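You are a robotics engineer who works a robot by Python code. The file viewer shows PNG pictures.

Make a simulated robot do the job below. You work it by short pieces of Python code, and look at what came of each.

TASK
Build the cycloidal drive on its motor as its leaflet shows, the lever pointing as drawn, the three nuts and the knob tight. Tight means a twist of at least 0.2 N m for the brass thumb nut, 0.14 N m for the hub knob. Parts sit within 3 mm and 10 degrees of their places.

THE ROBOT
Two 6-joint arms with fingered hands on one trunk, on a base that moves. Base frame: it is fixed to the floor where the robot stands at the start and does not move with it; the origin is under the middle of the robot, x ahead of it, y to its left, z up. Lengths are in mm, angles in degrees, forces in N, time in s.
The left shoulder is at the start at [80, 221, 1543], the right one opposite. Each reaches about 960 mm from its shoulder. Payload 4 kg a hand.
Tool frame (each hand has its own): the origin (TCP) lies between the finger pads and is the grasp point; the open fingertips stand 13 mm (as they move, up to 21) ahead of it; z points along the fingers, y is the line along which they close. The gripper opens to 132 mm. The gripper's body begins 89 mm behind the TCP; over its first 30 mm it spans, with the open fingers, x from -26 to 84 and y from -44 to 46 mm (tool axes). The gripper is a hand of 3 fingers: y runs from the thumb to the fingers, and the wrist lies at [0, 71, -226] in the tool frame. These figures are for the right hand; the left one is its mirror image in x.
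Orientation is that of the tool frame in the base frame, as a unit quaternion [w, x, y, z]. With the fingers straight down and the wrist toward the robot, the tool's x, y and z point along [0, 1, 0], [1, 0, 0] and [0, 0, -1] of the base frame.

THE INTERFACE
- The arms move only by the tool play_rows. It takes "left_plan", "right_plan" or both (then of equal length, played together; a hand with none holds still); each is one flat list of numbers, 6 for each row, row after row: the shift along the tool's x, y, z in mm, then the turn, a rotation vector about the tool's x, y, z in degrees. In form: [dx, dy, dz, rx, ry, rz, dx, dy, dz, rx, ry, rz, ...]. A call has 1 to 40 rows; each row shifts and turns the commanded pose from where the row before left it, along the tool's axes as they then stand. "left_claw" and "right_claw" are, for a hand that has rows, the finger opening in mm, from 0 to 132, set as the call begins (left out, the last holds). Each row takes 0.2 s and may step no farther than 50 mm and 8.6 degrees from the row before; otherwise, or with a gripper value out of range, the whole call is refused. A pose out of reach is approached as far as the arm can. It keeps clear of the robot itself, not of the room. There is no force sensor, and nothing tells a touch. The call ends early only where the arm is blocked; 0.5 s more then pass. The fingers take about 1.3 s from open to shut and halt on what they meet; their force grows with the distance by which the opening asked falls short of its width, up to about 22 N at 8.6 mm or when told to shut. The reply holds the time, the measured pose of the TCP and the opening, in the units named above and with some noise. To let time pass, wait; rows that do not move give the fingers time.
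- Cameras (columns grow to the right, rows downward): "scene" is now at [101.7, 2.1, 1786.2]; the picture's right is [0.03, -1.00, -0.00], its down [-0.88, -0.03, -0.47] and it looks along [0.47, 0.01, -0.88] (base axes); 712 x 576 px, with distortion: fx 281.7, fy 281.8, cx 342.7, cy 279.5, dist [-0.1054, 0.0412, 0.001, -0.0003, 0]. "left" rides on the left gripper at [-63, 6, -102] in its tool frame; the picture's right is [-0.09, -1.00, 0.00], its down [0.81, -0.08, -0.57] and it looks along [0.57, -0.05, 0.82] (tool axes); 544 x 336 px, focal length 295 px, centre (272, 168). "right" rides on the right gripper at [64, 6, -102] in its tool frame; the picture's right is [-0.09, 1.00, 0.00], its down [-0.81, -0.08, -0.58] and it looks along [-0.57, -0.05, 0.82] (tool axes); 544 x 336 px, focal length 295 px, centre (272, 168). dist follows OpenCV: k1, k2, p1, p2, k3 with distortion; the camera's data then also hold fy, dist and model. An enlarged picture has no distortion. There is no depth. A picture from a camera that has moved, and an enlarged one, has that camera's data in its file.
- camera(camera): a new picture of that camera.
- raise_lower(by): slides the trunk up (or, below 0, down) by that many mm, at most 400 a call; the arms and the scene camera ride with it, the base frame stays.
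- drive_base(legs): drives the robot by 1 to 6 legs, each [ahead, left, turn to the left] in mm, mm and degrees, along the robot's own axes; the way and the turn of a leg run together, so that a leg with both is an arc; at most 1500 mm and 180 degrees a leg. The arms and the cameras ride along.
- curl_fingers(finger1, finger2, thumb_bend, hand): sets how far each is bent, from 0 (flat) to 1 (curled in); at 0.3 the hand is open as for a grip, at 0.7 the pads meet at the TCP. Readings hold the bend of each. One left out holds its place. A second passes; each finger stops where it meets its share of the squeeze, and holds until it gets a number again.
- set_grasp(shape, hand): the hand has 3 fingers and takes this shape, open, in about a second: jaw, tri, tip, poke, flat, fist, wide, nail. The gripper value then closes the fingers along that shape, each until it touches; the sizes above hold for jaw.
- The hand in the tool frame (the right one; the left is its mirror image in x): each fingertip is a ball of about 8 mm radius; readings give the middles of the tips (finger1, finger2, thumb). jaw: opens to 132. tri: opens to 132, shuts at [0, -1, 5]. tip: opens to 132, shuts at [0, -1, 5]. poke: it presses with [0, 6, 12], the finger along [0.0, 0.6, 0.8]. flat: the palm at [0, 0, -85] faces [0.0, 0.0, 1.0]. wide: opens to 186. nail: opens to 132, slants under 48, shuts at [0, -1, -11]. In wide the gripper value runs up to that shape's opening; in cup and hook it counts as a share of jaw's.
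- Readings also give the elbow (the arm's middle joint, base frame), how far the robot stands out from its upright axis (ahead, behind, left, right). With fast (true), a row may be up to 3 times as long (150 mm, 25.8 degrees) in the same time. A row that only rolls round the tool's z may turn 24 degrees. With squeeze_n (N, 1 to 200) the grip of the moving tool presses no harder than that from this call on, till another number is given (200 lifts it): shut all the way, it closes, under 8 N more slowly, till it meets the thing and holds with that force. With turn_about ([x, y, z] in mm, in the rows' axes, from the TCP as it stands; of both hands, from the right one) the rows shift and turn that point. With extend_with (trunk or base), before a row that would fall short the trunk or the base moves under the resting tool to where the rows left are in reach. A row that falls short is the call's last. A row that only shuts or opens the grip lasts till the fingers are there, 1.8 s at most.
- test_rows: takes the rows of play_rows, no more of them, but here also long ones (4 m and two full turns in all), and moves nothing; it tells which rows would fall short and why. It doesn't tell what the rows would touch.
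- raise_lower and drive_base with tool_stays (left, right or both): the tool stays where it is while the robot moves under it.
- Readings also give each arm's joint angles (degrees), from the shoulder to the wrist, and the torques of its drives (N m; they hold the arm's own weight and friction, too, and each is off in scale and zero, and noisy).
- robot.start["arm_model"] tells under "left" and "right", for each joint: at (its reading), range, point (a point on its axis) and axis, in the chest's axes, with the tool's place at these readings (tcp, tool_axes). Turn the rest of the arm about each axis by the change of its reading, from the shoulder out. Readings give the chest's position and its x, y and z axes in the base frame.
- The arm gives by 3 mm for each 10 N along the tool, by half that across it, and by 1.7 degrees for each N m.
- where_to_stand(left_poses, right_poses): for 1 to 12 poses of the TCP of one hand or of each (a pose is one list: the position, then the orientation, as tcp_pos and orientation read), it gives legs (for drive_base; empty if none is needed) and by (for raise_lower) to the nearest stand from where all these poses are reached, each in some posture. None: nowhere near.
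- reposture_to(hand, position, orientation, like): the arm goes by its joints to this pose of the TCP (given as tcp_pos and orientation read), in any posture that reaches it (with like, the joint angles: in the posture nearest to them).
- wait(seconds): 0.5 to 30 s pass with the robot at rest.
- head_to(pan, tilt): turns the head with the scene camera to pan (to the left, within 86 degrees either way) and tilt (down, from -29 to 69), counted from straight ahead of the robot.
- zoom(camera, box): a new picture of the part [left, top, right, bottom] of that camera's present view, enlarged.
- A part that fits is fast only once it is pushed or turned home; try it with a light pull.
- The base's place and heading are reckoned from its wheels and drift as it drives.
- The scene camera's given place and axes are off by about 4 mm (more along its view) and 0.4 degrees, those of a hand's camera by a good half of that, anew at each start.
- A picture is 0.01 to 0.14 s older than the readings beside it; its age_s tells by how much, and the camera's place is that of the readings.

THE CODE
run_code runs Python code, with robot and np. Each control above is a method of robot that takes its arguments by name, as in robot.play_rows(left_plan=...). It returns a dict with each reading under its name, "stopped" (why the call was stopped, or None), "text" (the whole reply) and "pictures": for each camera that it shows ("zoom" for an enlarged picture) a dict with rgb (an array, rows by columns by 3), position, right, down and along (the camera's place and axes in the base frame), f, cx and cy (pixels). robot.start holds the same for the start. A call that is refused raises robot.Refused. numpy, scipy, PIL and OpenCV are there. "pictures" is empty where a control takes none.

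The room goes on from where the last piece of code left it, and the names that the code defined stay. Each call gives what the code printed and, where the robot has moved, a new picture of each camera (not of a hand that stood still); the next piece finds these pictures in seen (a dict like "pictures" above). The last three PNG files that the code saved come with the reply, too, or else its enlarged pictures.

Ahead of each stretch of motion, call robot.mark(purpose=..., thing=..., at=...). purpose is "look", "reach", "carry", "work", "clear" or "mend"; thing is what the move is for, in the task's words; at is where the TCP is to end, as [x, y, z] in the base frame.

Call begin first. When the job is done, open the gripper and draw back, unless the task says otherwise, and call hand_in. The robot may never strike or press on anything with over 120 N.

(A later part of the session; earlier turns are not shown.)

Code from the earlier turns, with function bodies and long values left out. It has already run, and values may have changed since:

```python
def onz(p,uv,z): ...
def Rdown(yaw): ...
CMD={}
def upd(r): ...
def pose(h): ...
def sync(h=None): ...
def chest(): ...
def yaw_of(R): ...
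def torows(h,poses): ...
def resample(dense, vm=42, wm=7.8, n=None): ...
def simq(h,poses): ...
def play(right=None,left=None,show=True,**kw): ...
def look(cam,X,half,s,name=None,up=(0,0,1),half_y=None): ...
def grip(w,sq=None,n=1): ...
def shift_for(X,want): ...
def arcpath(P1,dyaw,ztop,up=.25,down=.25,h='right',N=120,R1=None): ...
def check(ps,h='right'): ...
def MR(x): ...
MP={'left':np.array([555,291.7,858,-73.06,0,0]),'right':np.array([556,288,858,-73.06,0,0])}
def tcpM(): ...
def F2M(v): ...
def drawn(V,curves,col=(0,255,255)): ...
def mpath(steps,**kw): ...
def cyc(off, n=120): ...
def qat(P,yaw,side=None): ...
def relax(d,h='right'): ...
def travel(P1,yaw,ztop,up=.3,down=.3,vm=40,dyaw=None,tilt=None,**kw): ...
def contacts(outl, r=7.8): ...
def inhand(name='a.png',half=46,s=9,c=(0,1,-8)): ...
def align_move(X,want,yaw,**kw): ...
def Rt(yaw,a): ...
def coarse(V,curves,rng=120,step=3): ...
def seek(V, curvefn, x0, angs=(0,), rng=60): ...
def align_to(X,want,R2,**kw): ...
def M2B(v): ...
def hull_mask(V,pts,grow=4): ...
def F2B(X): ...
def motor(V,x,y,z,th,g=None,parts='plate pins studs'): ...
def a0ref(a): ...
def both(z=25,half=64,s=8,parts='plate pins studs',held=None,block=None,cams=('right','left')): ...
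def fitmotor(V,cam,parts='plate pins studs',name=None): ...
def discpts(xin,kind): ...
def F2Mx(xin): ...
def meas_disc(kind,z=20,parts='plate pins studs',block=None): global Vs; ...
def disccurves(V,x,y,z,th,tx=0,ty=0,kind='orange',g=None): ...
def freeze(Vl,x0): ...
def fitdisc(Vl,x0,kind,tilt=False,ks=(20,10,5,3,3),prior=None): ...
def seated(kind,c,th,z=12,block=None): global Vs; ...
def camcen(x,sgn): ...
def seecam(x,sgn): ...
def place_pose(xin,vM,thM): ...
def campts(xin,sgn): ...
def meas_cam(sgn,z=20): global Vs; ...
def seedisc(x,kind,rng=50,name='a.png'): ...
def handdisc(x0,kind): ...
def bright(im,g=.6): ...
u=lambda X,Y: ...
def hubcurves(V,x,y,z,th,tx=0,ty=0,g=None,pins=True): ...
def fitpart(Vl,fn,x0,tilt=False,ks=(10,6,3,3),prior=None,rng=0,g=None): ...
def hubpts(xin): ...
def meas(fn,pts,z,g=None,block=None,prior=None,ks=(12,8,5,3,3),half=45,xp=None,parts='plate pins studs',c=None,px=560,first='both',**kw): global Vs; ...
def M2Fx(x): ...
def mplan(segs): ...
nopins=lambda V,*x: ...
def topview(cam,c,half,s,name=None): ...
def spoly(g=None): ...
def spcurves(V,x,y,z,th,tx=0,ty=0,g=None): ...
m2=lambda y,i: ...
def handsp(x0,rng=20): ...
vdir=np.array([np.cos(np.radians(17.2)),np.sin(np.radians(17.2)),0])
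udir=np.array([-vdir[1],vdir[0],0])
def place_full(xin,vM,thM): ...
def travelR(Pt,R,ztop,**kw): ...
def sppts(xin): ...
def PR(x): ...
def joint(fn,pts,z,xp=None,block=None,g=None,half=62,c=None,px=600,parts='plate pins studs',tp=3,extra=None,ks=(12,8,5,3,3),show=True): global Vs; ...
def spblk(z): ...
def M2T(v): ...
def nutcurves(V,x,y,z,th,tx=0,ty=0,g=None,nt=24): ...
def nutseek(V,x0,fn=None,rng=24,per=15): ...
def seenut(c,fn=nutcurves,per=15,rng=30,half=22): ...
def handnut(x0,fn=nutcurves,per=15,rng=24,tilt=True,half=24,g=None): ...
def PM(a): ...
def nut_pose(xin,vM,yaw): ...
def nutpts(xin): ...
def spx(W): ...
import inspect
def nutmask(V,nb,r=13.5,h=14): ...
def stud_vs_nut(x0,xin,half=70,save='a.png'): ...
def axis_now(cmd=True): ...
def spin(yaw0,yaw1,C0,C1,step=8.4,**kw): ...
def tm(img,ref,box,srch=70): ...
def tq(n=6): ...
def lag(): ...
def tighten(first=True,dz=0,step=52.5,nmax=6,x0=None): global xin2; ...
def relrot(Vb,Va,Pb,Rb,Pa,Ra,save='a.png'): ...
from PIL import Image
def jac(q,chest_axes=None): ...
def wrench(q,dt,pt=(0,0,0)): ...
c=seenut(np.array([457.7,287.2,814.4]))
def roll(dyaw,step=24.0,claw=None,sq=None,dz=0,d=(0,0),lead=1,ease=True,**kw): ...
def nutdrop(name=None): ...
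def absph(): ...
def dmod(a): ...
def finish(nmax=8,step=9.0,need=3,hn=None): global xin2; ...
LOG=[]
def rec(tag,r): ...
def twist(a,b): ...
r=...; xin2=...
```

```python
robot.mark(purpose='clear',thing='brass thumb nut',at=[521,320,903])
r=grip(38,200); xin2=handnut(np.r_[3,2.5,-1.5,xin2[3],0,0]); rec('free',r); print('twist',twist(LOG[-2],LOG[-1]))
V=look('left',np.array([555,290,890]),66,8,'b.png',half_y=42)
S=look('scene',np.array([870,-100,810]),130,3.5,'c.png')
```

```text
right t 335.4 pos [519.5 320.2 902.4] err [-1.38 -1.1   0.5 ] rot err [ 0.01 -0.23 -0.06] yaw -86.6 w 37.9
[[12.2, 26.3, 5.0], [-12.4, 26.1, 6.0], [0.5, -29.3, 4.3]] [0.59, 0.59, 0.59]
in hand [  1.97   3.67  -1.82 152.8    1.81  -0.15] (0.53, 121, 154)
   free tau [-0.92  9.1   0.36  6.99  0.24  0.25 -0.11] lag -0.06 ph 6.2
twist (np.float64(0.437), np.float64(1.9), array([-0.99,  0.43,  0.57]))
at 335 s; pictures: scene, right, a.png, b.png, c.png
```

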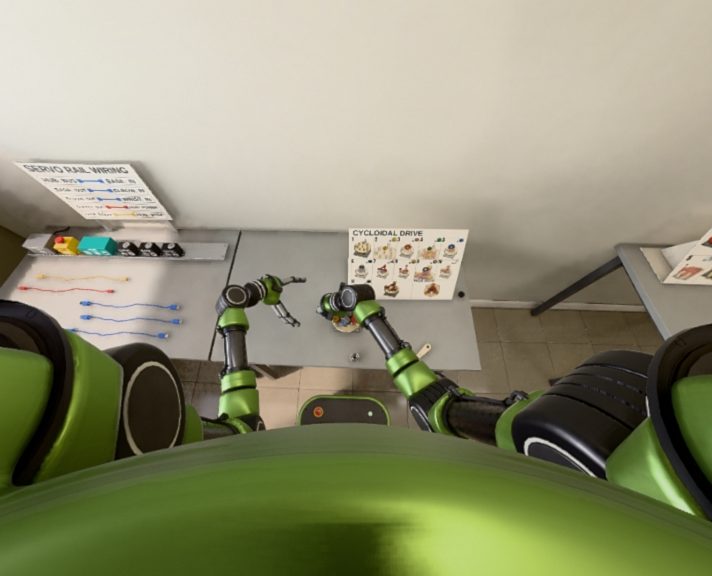

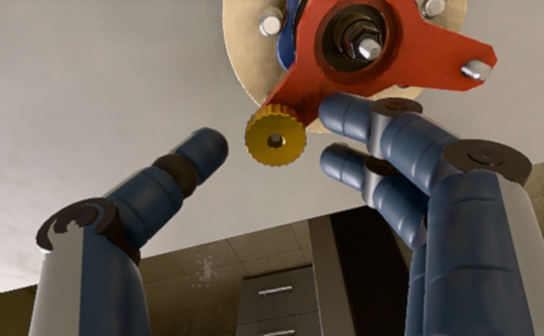

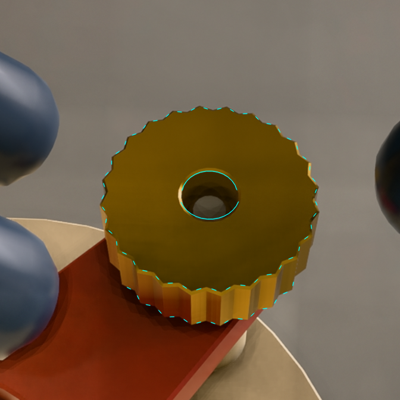

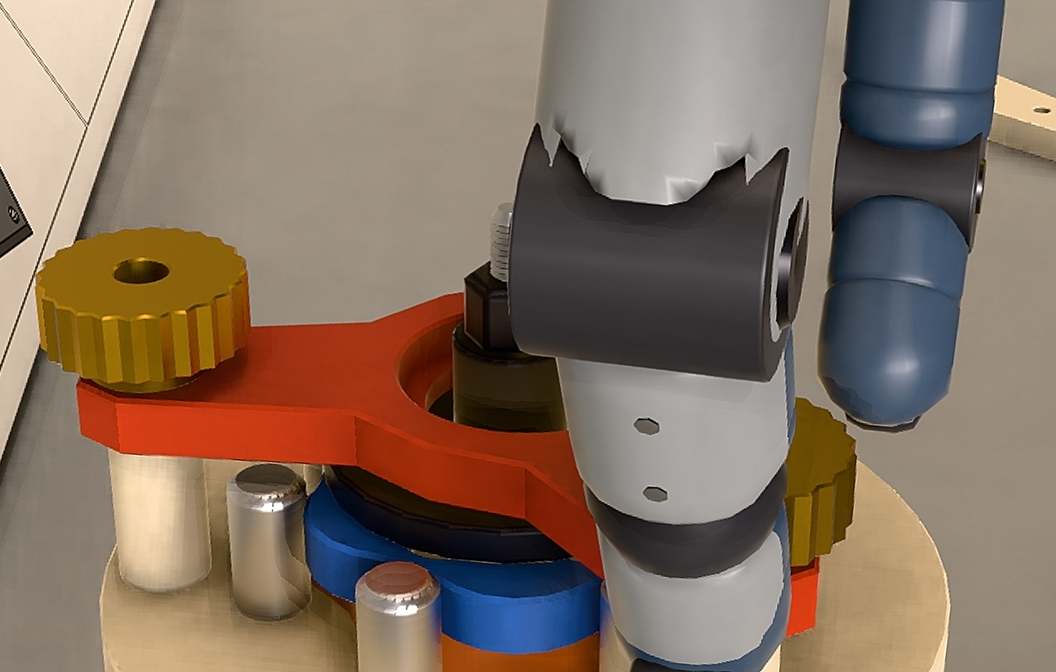

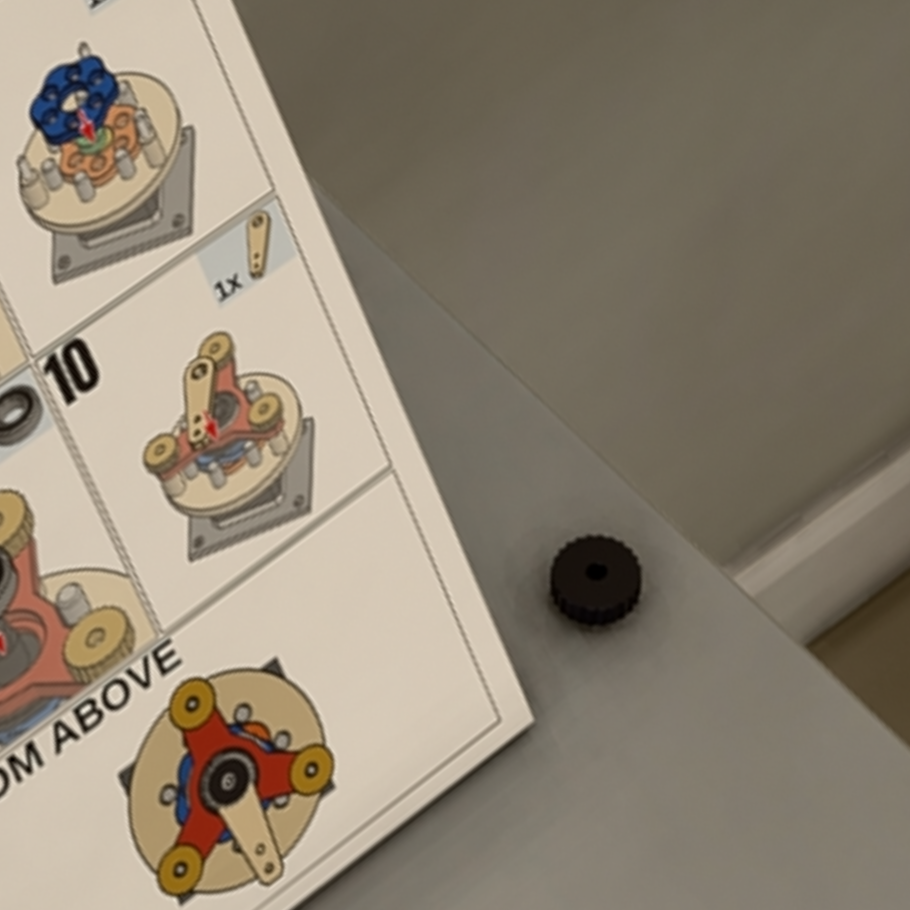

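```python
def TB(v,u,z=800.4): return np.r_[(v*vdir+u*udir)[:2],z]
def TV(X): return np.array([np.dot(X[:2],vdir[:2]),np.dot(X[:2],udir[:2]),X[2]])
sc=robot.camera(camera='scene')['pictures']['scene']
for uv in ((300,230.5),(472,300),(481,368),(462,295)):
    print(uv,TV(np.ravel(onz(sc,[uv],800.4))))
N3=np.array([935,-90,815.]); KN=np.array([816,-122,815.])
for du in (0,-70,-90,-110):
    sh=np.r_[(du*udir)[:2],0]
    print('du',du)
    for name,P,yaws in (('p330',np.array([544.7,241.9,902]),None),('hub',np.array([555.2,287.5,915]),None)):
        Q=P-sh; az=np.degrees(np.arctan2(Q[1]+36.7,Q[0]-257.6))
        print('  ',name,round(np.hypot(Q[0]-257.6,Q[1]+36.7)),round(az),[ (qat(Q,az+d)[1][4],qat(Q,az+d)[1][2],round(float(qat(Q,az+d)[2]),1)) for d in (0,160)])
    for name,P in (('knob',KN),('n3',N3)):
        for dz in (0,-60,-120,-180,-240):
            o=qat(P-sh-[0,0,dz],-130)
            if o[2]<0.05 and o[1][2]>12: print('  ',name,'dz',dz,o); break
Image.fromarray(sc['rgb']).resize((356,288)).save('a.png')
```

```text
(300, 230.5) [1048.31  330.74  800.4 ]
(472, 300) [ 723.45 -400.6   800.4 ]
(481, 368) [ 452.52 -387.59  800.4 ]
(462, 295) [ 744.75 -362.23  800.4 ]
du 0
   p330 400 44 [(np.float64(-115.0), np.float64(61.0), 19.2), (np.float64(-47.0), np.float64(89.0), 0.0)]
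   hub 440 47 [(np.float64(-115.0), np.float64(52.0), 9.5), (np.float64(-49.0), np.float64(85.0), 0.0)]
   knob dz -60 (-121, array([ 32.,  37.,  22.,  48., -51.,  86.]), np.float64(0.0))
   n3 dz -240 (-126, array([ 27.,  49.,  33.,  38., -65., 109.]), np.float64(0.0))
du -70
   p330 436 52 [(np.float64(-114.0), np.float64(50.0), 0.0), (np.float64(-47.0), np.float64(83.0), 0.0)]
   hub 479 55 [(np.float64(-109.0), np.float64(35.0), 0.0), (np.float64(-48.0), np.float64(78.0), 0.0)]
   knob dz -60 (-128, array([ 26.,  25.,  44.,  43., -54., 100.]), np.float64(0.0))
   n3 dz -180 (-131, array([ 21.,  45.,  30.,  39., -56., 109.]), np.float64(0.0))
du -90
   p330 448 54 [(np.float64(-112.0), np.float64(45.0), 0.0), (np.float64(-47.0), np.float64(81.0), 0.0)]
   hub 492 57 [(np.float64(-105.0), np.float64(25.0), 0.0), (np.float64(-47.0), np.float64(75.0), 0.0)]
   knob dz -60 (-130, array([ 24.,  23.,  47.,  42., -53., 103.]), np.float64(0.0))
   n3 dz -180 (-133, array([ 19.,  42.,  35.,  37., -56., 113.]), np.float64(0.0))
du -110
   p330 460 56 [(np.float64(-110.0), np.float64(39.0), 0.0), (np.float64(-46.0), np.float64(78.0), 0.0)]
   hub 505 58 [(np.float64(-95.0), np.float64(5.0), 6.2), (np.float64(-47.0), np.float64(72.0), 0.0)]
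   knob dz -60 (-132, array([ 21.,  21.,  50.,  41., -53., 106.]), np.float64(0.0))
   n3 dz -180 (-135, array([ 17.,  40.,  39.,  36., -57., 116.]), np.float64(0.0))
at 335 s; pictures: a.png
```

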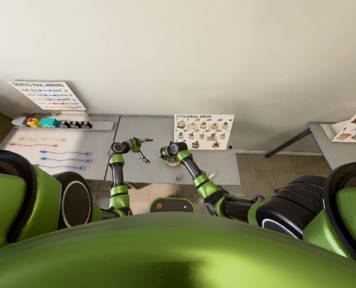

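```python
PL,RL=CMD['left']; U=np.r_[udir[:2],0]
ps=[(PL+U*80*f,RL) for f in np.linspace(0.1,1,10)]+[(PL+U*80+[0,0,200*f],RL) for f in np.linspace(0.1,1,10)]
o=simq('left',ps); print(type(o)); 
try:
    for e in (o[9],o[14],o[-1]): print(e)
except Exception as ex: print(o)
for P in (TB(790,-365,1150),TB(740,-365,1150)):
    print(P,qat(P,-130))
for P in (TB(866,-363,815),TB(866,-363,860),TB(800,-445,950)):
    print(P,qat(P+U*80+[0,0,200],-130))
```

```text
<class 'numpy.ndarray'>
[ 29.15  -5.88  94.13  57.48 -70.09 144.54   0.  ]
[ 29.13  -5.78 110.74  53.71 -79.56 158.82   0.  ]
[ 29.1   -1.08 123.32  52.43 -89.98 172.     3.76]
[ 862.6  -115.07 1150.  ] (-123, array([ 31.,  34.,  76.,  35., -89., 123.]), np.float64(0.0))
[ 814.84 -129.85 1150.  ] (-121, array([ 33.,  27.,  87.,  36., -95., 123.]), np.float64(0.0))
[934.61 -90.68 815.  ] (-132, array([ 20.,  41.,  41.,  36., -60., 115.]), np.float64(0.0))
[934.61 -90.68 860.  ] (-132, array([ 20.,  39.,  52.,  34., -68., 121.]), np.float64(0.0))
[ 895.81 -188.53  950.  ] (-123, array([ 30.,  35.,  74.,  35., -88., 123.]), np.float64(0.0))
at 335 s; pictures: none, as the robot has not moved
```

```python
def bez(pts,n=80):
    from math import comb
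    pts=[np.array(p,float) for p in pts]; m=len(pts)-1
    return [sum(comb(m,k)*(1-t)**(m-k)*t**k*pts[k] for k in range(m+1)) for t in np.linspace(0,1,n)]
def curve(pts,y0,y1,f0=0.1,f1=0.95,vm=42,wm=7.8):
    B=bez(pts); s=np.r_[0,np.cumsum(np.linalg.norm(np.diff(B,axis=0),axis=1))]; s/=s[-1]
    g=np.clip((s-f0)/(f1-f0),0,1); g=g*g*(3-2*g)
    return resample([(p,Rdown(y0+(y1-y0)*k)) for p,k in zip(B,g)],vm=vm,wm=wm)
P,R=CMD['right']; y0=yaw_of(R); print(y0)
St=TB(790,-365,1130)
ps=curve([P,P+[0,0,90],P+[0,0,110],TB(640,-150,1100),St],y0,-130)
print(len(ps),check(ps)); print(np.array([TV(p[0]) for p in ps]).round(0))
```

```text
-86.50000000000004
18 True
[[ 593.  153.  910.]
 [ 593.  152.  935.]
 [ 596.  137.  973.]
 [ 602.  106. 1000.]
 [ 610.   71. 1019.]
 [ 620.   33. 1034.]
 [ 630.   -4. 1047.]
 [ 642.  -42. 1059.]
 [ 654.  -80. 1070.]
 [ 667. -118. 1080.]
 [ 682. -156. 1089.]
 [ 697. -193. 1098.]
 [ 714. -230. 1106.]
 [ 731. -267. 1113.]
 [ 751. -303. 1120.]
 [ 772. -338. 1126.]
 [ 785. -358. 1129.]
 [ 790. -365. 1130.]]
at 335 s; pictures: scene
```

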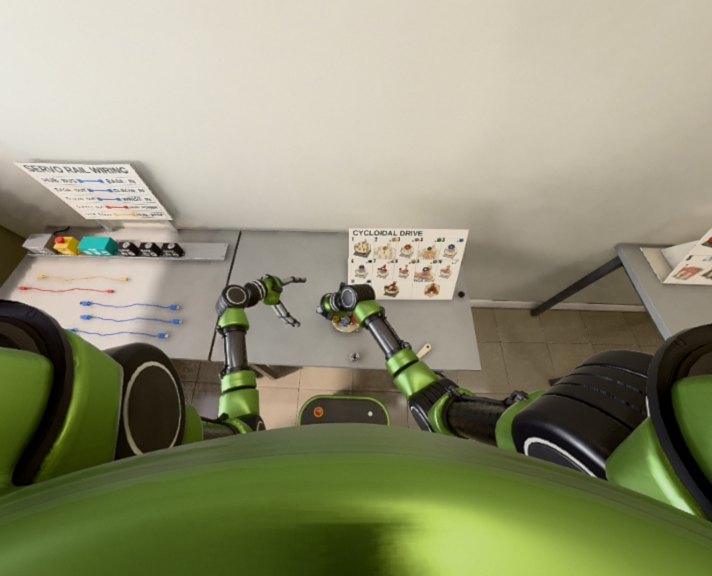

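```python
robot.mark(purpose='reach',thing='brass thumb nut',at=[935,-90,815])
r=play(right=ps,right_claw=42)
r=robot.drive_base(legs=[[0,-80,0]],tool_stays='left'); upd(r); print(r['stopped'],r['robot x, y, heading'],r['left_tcp_pos'],r['right_tcp_pos'])
sync()
V=look('right',np.array([900,-100,805]),110,4,'a.png')
```

```text
right t 340.2 pos [ 860.6 -114.8 1132.7] err [-2.    0.27  2.7 ] rot err [0.   0.   0.48] yaw -129.5 w 40.8
None [146.8, 76.4, 17.3] [505.3, 441.9, 992.1] [883.1, -187.6, 1133.3]
at 343 s; pictures: scene, right, a.png
```

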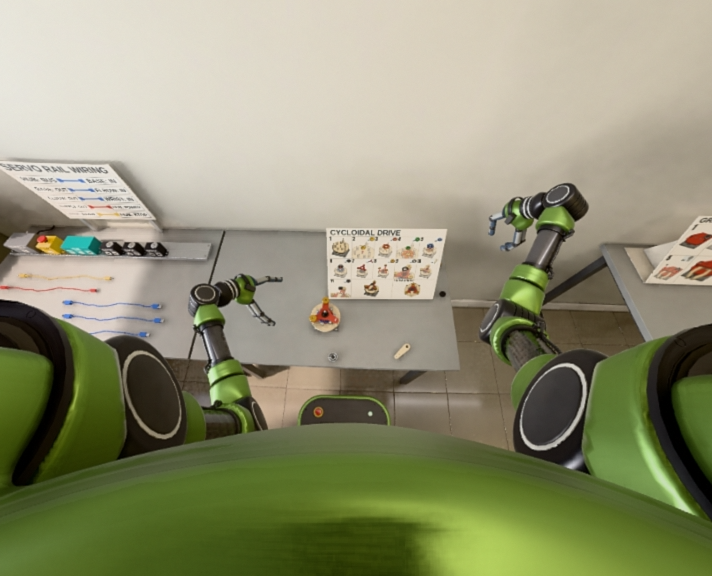

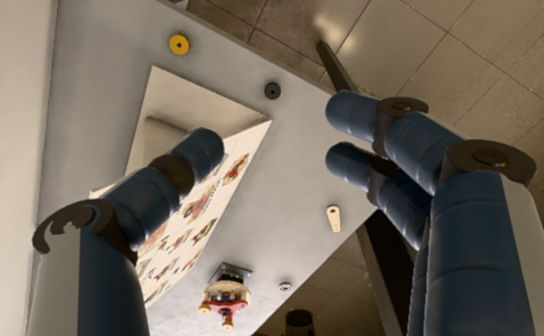

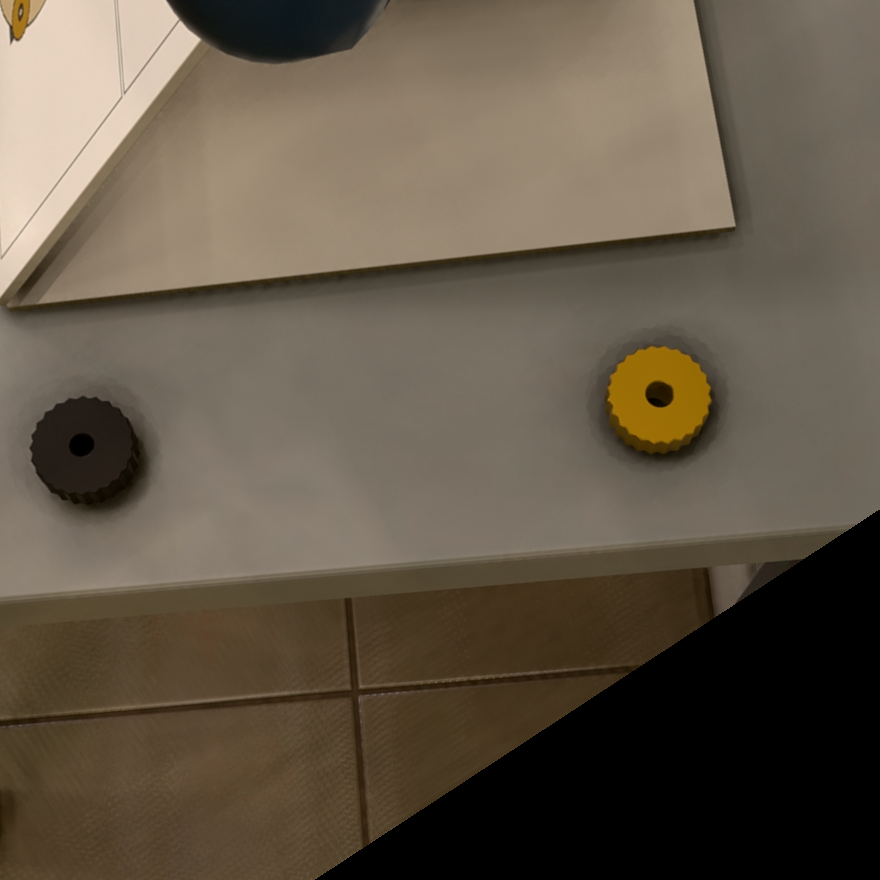

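```python
N3=np.ravel(onz(V,[(659,394)],814.4)); KN=np.ravel(onz(V,[(81,444)],814.4))
print(N3,TV(N3),KN,TV(KN),[TV(np.ravel(onz(V,[p],802))) for p in ((735,230),(10,305))],TV(np.ravel(onz(V,[(440,560)],800.4))))
VK0=V
r=robot.raise_lower(by=-170,tool_stays='left'); upd(r); print(r['stopped'],r['left_tcp_pos'],r['right_tcp_pos'],r['left_joint angles'],r['chest position'])
sync()
VK1=look('right',KN,24,14,'b.png')
c=seenut(N3); print(c,TV(c[:3]))
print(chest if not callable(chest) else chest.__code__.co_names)
```

```text
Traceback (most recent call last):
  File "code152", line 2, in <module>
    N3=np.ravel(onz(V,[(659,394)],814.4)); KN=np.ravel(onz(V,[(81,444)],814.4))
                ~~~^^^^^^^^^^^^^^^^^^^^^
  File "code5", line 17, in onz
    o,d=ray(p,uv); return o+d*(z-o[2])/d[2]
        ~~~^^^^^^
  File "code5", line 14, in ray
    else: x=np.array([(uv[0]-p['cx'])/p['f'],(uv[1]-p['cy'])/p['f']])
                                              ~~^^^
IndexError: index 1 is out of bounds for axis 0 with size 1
at 343 s; pictures: none, as the robot has not moved
```

```python
N3=onz(V,(659,394),814.4); KN=onz(V,(81,444),814.4)
print(N3,TV(N3),KN,TV(KN),[TV(onz(V,p,802)) for p in ((735,230),(10,305))],TV(onz(V,(440,560),800.4)))
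VK0=V
r=robot.raise_lower(by=-170,tool_stays='left'); upd(r); print(r['stopped'],r['left_tcp_pos'],r['right_tcp_pos'],r['left_joint angles'],r['chest position'])
sync()
VK1=look('right',KN,24,14,'b.png')
V=look('right',N3,24,14,'a.png')
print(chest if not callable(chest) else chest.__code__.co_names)
```

```text
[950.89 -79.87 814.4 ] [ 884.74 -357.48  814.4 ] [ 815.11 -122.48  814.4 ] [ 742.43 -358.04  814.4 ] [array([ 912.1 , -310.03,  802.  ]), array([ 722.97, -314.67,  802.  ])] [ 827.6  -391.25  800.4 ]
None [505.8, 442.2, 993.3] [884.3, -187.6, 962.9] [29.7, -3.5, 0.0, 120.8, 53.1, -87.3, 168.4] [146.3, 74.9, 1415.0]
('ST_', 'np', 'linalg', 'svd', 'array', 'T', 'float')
at 346 s; pictures: scene, right, b.png, a.png
```

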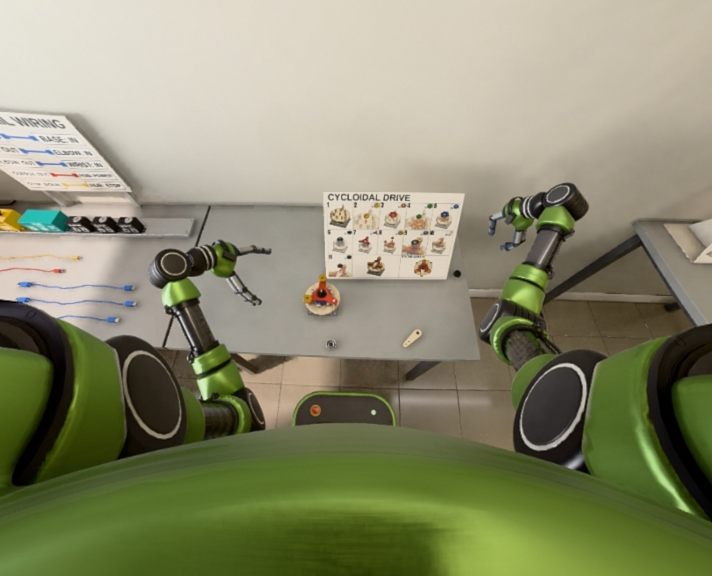

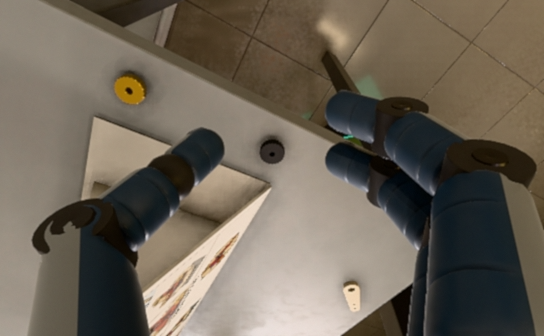

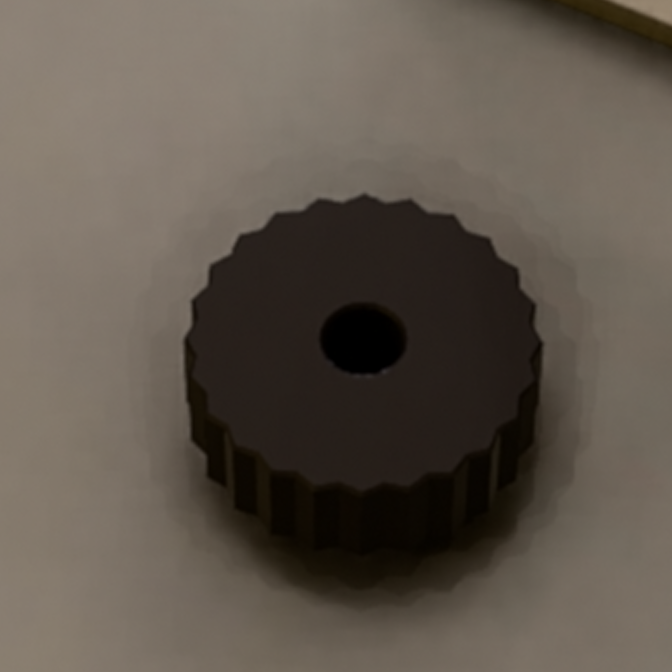

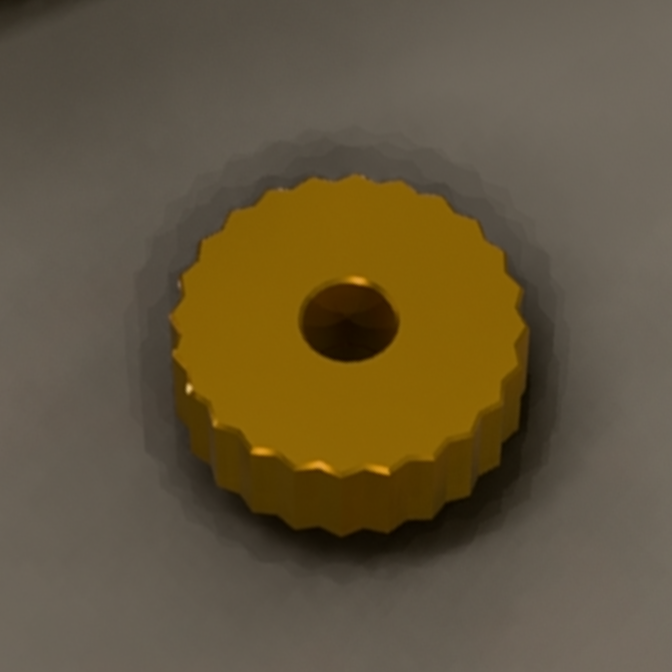

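```python
N3=onz(V,(349,320),814.4); KN=onz(VK1,(363,338),814.4); print(N3,TV(N3),KN,TV(KN))
for y in (-115,-130,-145):
    print(y,qat(N3,y),qat(N3+[0,0,35],y))
sc=seen['scene'] if 'scene' in seen else None
sc=robot.camera(camera='scene')['pictures']['scene']
S=look('scene',np.array([923,-42,1061.]),60,5,'a.png')
print(TV(np.array([923,-42,1061.])))
```

```text
[951.99 -78.66 814.4 ] [ 886.16 -356.66  814.4 ] [ 816.57 -121.22  814.4 ] [ 744.21 -357.27  814.4 ]
-115 (-118, array([ 20.,  59.,   2.,  46., -53.,  87.]), np.float64(24.0)) (-118, array([ 20.,  54.,  16.,  43., -60.,  94.]), np.float64(3.5))
-130 (-133, array([ 19.,  58.,   2.,  47., -43.,  98.]), np.float64(8.1)) (-133, array([ 19.,  46.,  32.,  37., -57., 113.]), np.float64(0.0))
-145 (-148, array([ 18.,  47.,  24.,  34., -42., 125.]), np.float64(0.0)) (-148, array([ 18.,  42.,  40.,  29., -51., 133.]), np.float64(0.0))
[ 869.3  -313.06 1061.  ]
at 346 s; pictures: a.png
```

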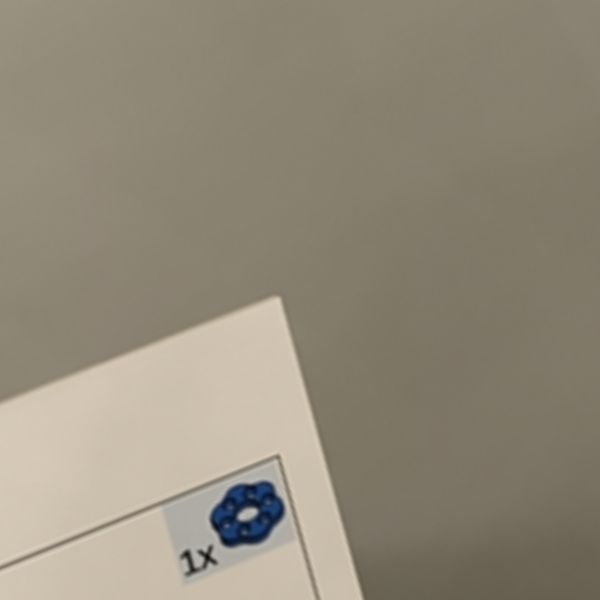

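```python
r=robot.raise_lower(by=-35); upd(r); sync(); print(r['stopped'],r['left_tcp_pos'],r['right_tcp_pos'])
print(qat(N3,-128))
P,R=CMD['right']; yaw=-128
Pn=N3+[0,0,30]-Rdown(yaw)@np.array([1.3,3.05,0])
ps=curve([P,TB(860,-420,925),Pn+[0,0,45]+TB(0,-8,0),Pn],yaw_of(R),yaw,vm=32)
print(len(ps),check(ps))
r=play(right=ps)
c=seenut(N3); print(c)
```

```text
None [504.9, 442.0, 956.7] [884.6, -187.3, 929.6]
(-131, array([ 19.,  48.,  29.,  38., -57., 110.]), np.float64(0.0))
8 True
right t 349.6 pos [951.8 -76.2 843. ] err [-1.04 -0.74 -1.4 ] rot err [0.25 0.03 0.08] yaw -127.9 w 40.8
[952.71 -77.79 814.97   4.66] (0.74, 127, 154) [ 0.53  0.82 27.63]
[952.71 -77.79 814.97   4.66]
at 350 s; pictures: scene, right, left, a.png
```

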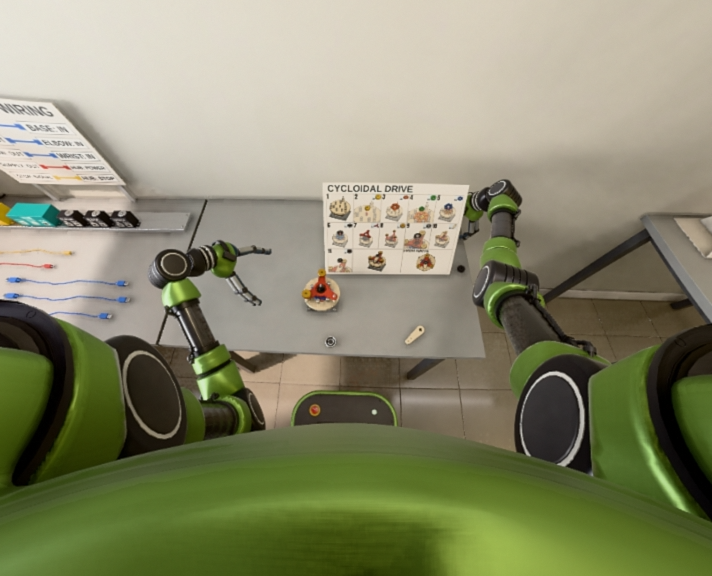

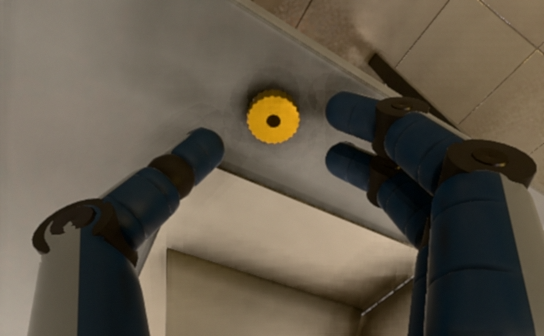

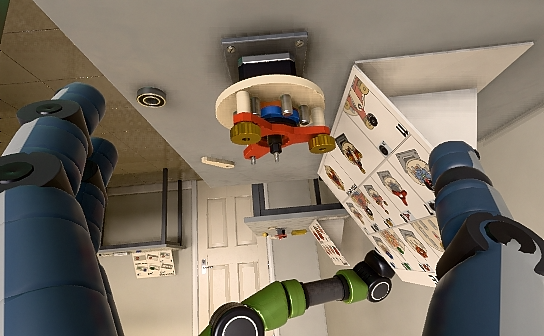

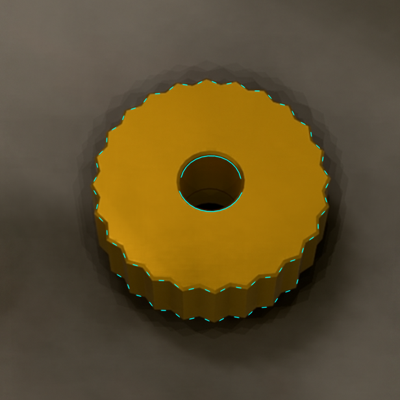

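```python
dP=shift_for(np.array(c[:3])-[0,0,0.2],np.array([1.4,3.05,1.1])); print(dP)
P,R=CMD['right']
ps=[(P+dP*np.array([1,1,f]),R) for f in (0.4,0.75,0.93,1)]
r=play(right=ps)
xin=handnut(np.array([3.05,1.3,-1.1,0,0,0.]))
```

```text
[  0.73   2.4  -26.72]
right t 351.0 pos [954.6 -75.4 816.1] err [ 1.03 -2.34 -1.58] rot err [ 0.15  0.07 -0.07] yaw -128.1 w 40.8
in hand [ 2.61  0.94 -1.75 12.85 -0.59 -0.36] (0.49, 115, 152)
at 351 s; pictures: scene, right, a.png
```

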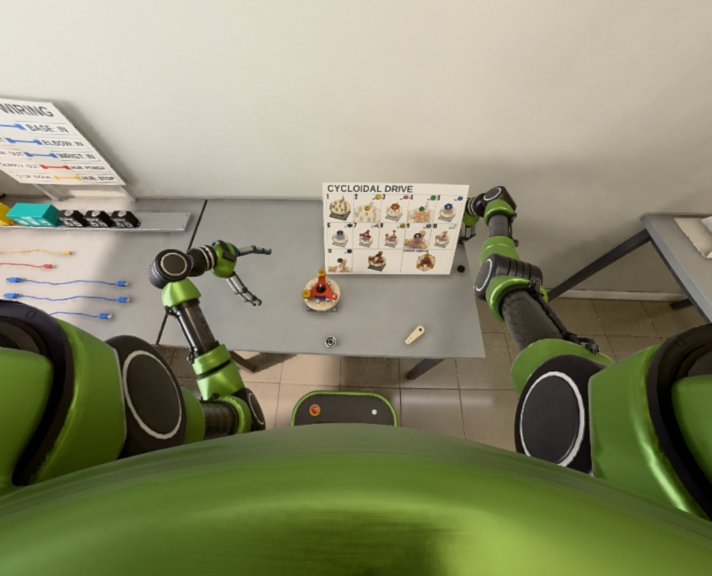

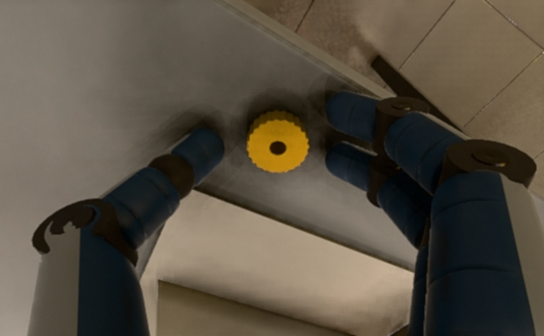

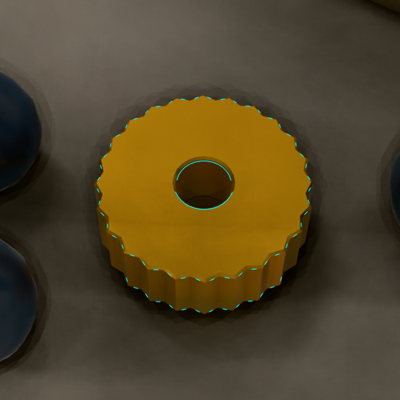

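```python
P,R=CMD['right']; P=P+[0,0,-0.9]
r=play(right=[(P,R)]*5,right_claw=0,squeeze_n=8); print(r['right_fingertips'])
robot.mark(purpose='carry',thing='brass thumb nut',at=[545,242,908])
r=play(right=[(P+[0,0,2],R),(P+[0,0,9],R)])
xin=handnut(np.array([2.8,1.2,-1.1,12,0,0.]))
```

```text
right t 353.2 pos [953.8 -74.2 815.6] err [ 0.23 -1.14 -1.18] rot err [0.25 0.03 0.08] yaw -127.9 w 16.5
[[12.2, 16.6, 5.1], [-11.8, 18.3, 5.1], [0.2, -16.0, 4.5]]
right t 354.2 pos [953.  -73.3 822.7] err [-0.57 -0.24 -3.08] rot err [ 0.29  0.14 -0.07] yaw -128.1 w 16.2
in hand [ 4.8   0.97 -1.02 12.68  0.58  1.16] (0.31, 86, 101)
at 354 s; pictures: scene, right, a.png
```

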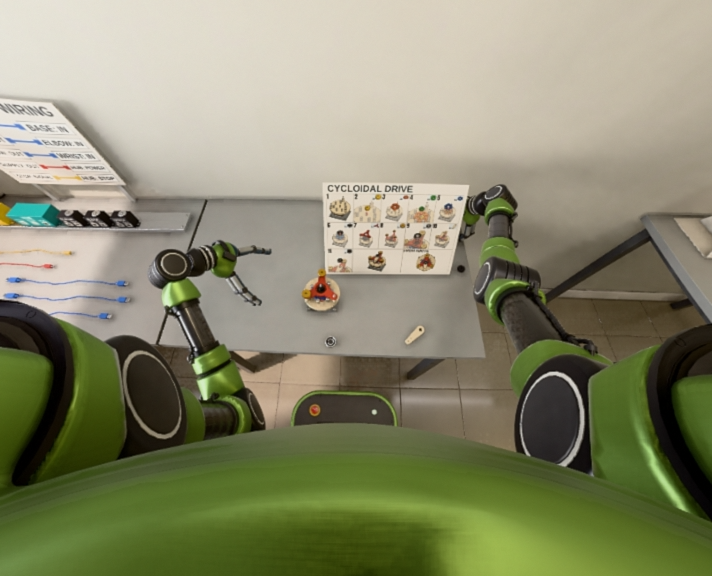

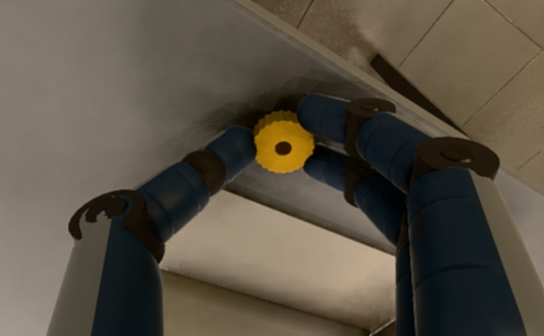

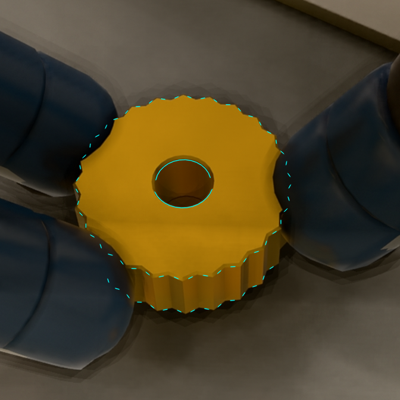

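```python
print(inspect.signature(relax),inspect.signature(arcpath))
P,R=CMD['right']
ps=curve([P,P+TB(-5,-20,45),TB(840,-440,875),TB(720,-435,870),TB(640,-385,860)],yaw_of(R),-85,f0=0.45,f1=1.0)
print(len(ps),check(ps)); print(np.array([np.r_[TV(p[0]),yaw_of(p[1])] for p in ps]).round(0))
```

```text
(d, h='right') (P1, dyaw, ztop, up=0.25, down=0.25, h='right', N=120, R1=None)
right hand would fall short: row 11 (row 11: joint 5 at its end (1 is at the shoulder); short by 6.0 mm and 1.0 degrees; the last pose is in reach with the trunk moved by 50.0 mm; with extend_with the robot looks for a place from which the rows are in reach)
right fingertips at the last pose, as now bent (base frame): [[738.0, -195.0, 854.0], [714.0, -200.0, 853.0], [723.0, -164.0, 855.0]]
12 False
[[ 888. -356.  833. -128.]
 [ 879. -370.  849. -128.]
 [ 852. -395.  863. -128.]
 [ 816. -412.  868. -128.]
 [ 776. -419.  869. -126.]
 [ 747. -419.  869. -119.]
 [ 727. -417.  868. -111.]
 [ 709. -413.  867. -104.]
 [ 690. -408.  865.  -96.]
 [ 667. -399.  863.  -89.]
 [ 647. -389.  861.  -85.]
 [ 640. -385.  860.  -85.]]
at 354 s; pictures: scene
```

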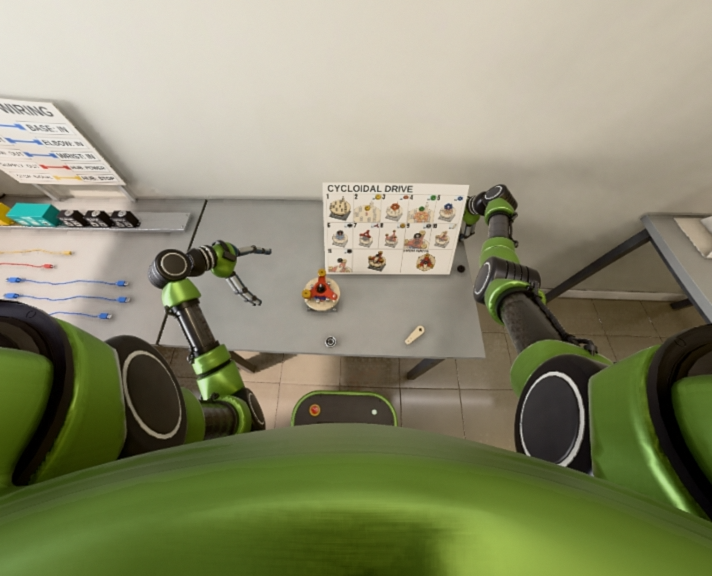

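```python
ps=curve([P,P+TB(-5,-20,45),TB(840,-440,870),TB(720,-435,860),TB(640,-385,845)],yaw_of(R),-105,f0=0.45,f1=1.0)
ok=check(ps); print(len(ps),ok)
if ok:
    r=play(right=ps)
    r=robot.raise_lower(by=205,tool_stays='left'); upd(r); sync(); print(r['stopped'],r['left_tcp_pos'],r['right_tcp_pos'],r['chest position'],r['trunk travel left (down, up)'])
    xin=handnut(xin)
```

```text
10 True
right t 356.8 pos [ 724.2 -180.9  844.8] err [-1.03 -2.37 -0.2 ] rot err [-0.1   0.13 -0.17] yaw -105.2 w 15.2
None [506.2, 442.1, 957.6] [726.4, -180.2, 1048.5] [147.0, 75.5, 1584.1] [-838.0, 2.0]
in hand [ 4.3   0.94 -1.47 12.84  0.32 -1.51] (0.39, 83, 100)
at 360 s; pictures: scene, right, a.png
```

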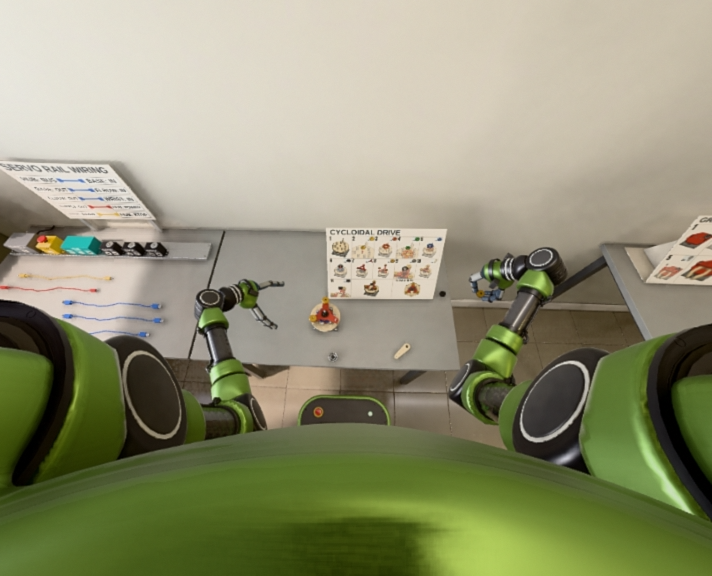

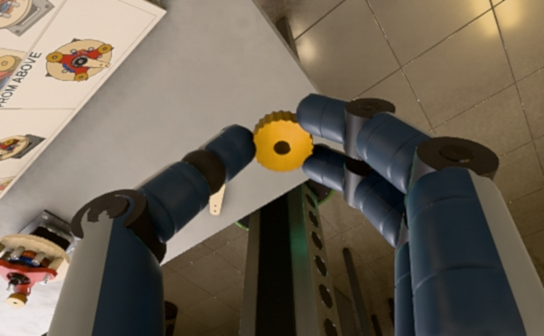

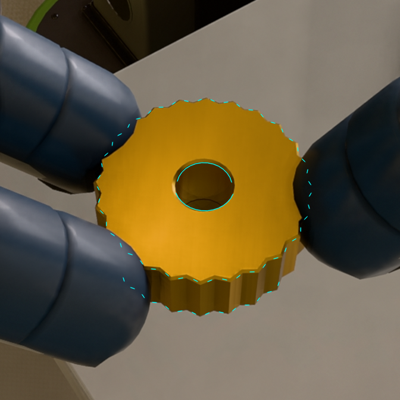

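```python
print(MP)
V=look('left',np.array([555.5,291.7,885]),70,8)
o=fitpart([V],spcurves,np.array([555.5,291.7,888.2,-103,0,0.]),tilt=True,ks=(30,20,12,8,5,3,3),prior=(9,9,9,9,0.3,0.3)); print(o[0],o[1])
drawn(V,spcurves(V,*o[0])).save('b.png')
P,R=CMD['right']; AX=np.array([xin[1]-1.6,xin[0]-1.5,0.])
SH=np.array([147.0,75.5])+(np.array([257.6,-36.7])-np.array([120.8,150.5])); print(SH)
az=np.degrees(np.arctan2(241.9-SH[1],544.7-SH[0])); print(az)
for y in (218,az,az-166): print(y,qat(np.array([544.7,241.9,902])-Rdown(y)@AX,y))
```

```text
{'left': array([555.54, 291.69, 858.08, -73.1 ,   0.02,  -0.02]), 'right': array([554.57, 285.44, 857.92, -72.8 ,   0.  ,   0.  ])}
[ 554.08  294.29  888.52 -103.16   -0.06    0.02] (0.53, 201, 272)
[ 283.8 -111.7]
53.57863327052682
218 (164, array([ -39.,    0.,   82.,  -17.,  -45., -154.]), np.float64(0.0))
53.57863327052682 (0, array([ -36.,   25.,   49.,    0., -114.,    0.]), np.float64(0.0))
-112.42136672947318 (-166, array([-34.,   0.,  82.,  15., -45., 156.]), np.float64(0.0))
at 360 s; pictures: b.png
```

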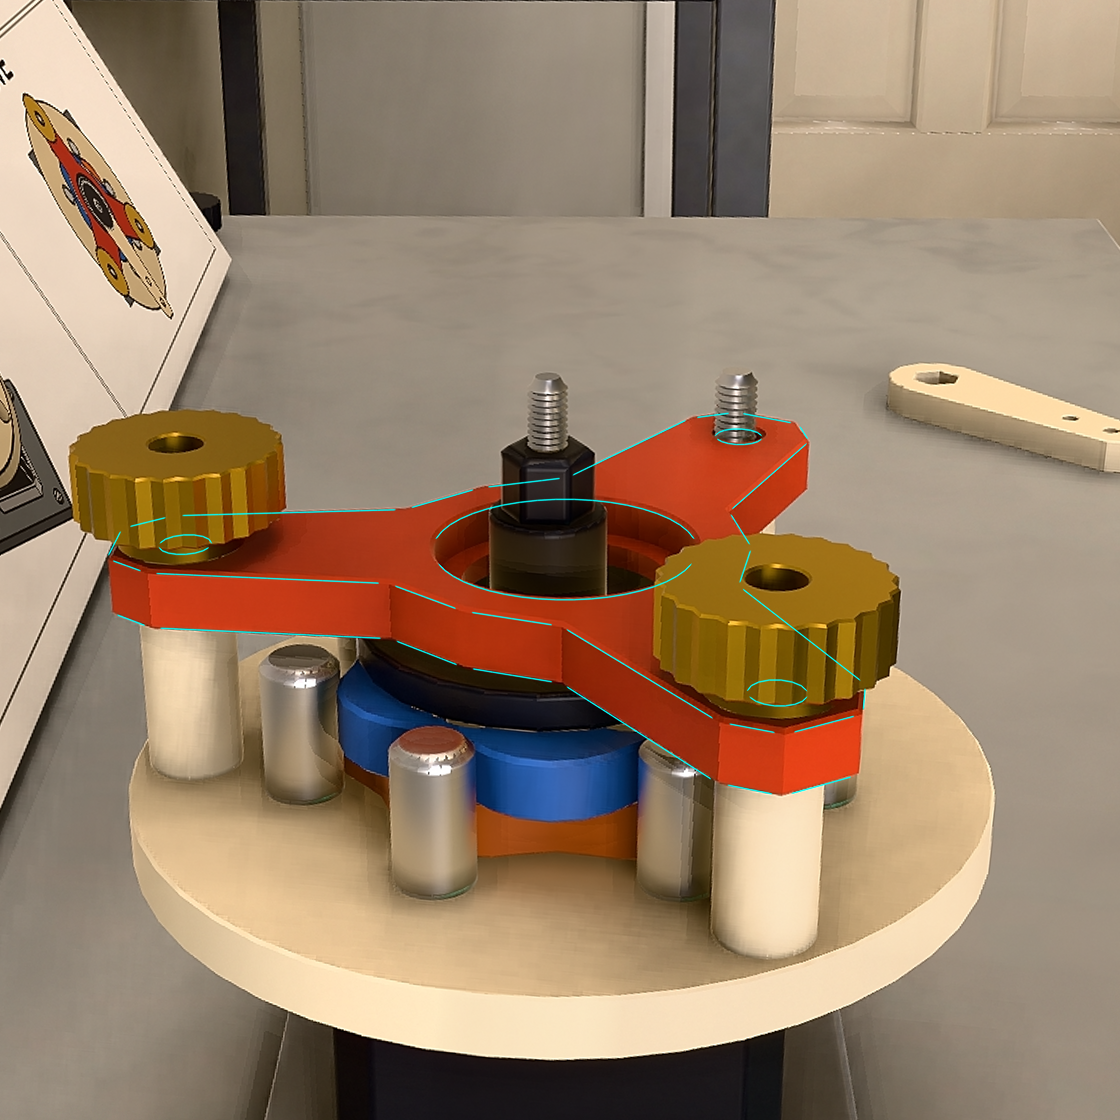

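```python
Pn=np.array([544.9,243.9,919.0])-Rdown(218)@AX
B=bez([P,TB(675,-250,980),TB(640,-60,940),Pn+TB(0,-12,30),Pn],160)
s=np.r_[0,np.cumsum(np.linalg.norm(np.diff(B,axis=0),axis=1))]; s/=s[-1]
g=np.clip(s/0.96,0,1); y0=yaw_of(R)
dense=[(p,Rdown(y0+(218-y0)*k)) for p,k in zip(B,g)]
dense=relax(dense)
ps=resample(dense,vm=42,wm=12); print(len(ps))
rows=torows('right',ps); t=robot.test_rows(right_plan=rows); print(t['text'][:400])
```

```text
tilt up to 25.7
31
every row is in reach
right fingertips at the last pose, as now bent (base frame): [[539.0, 224.0, 913.0], [523.0, 242.0, 913.0], [557.0, 254.0, 913.0]]
at 360 s; pictures: scene
```

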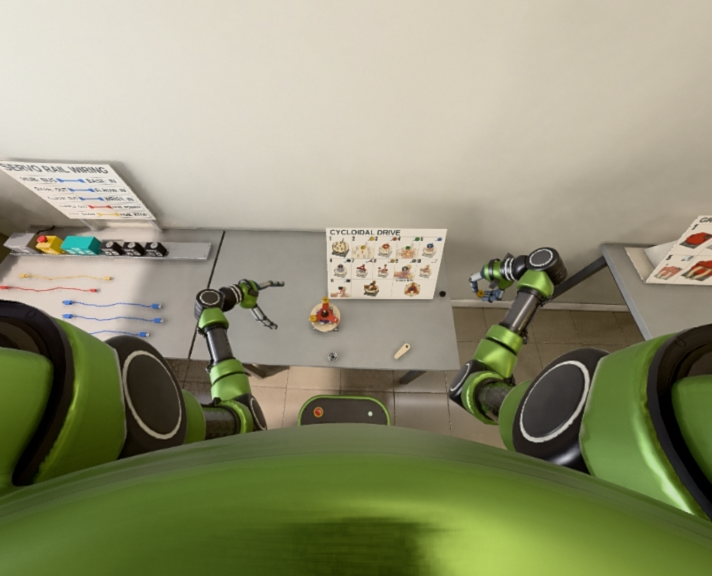

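```python
r=play(right=ps,fast=True)
xin=handnut(xin)
res=stud_vs_nut(np.array([553.3,286.8,887,-103,0,0]),xin)
NC=np.array([543.6,248.6,903]); Vl=look('left',NC,28,16,'b.png')
```

```text
right t 367.7 pos [544.4 245.4 917.5] err [-3.11  0.3  -1.5 ] rot err [ 0.   -0.26  0.41] yaw -141.6 w 16.8
in hand [ 4.58  1.08 -1.02 11.22  0.4   1.85] (0.47, 82, 98)
(0.33, 124, 193)
spider [ 553.62  285.39  886.32 -103.02   -0.     -0.36] stud-nut [2.4  0.33] nut top over spider 30.649696496124648
at 368 s; pictures: scene, right, a.png, b.png
```

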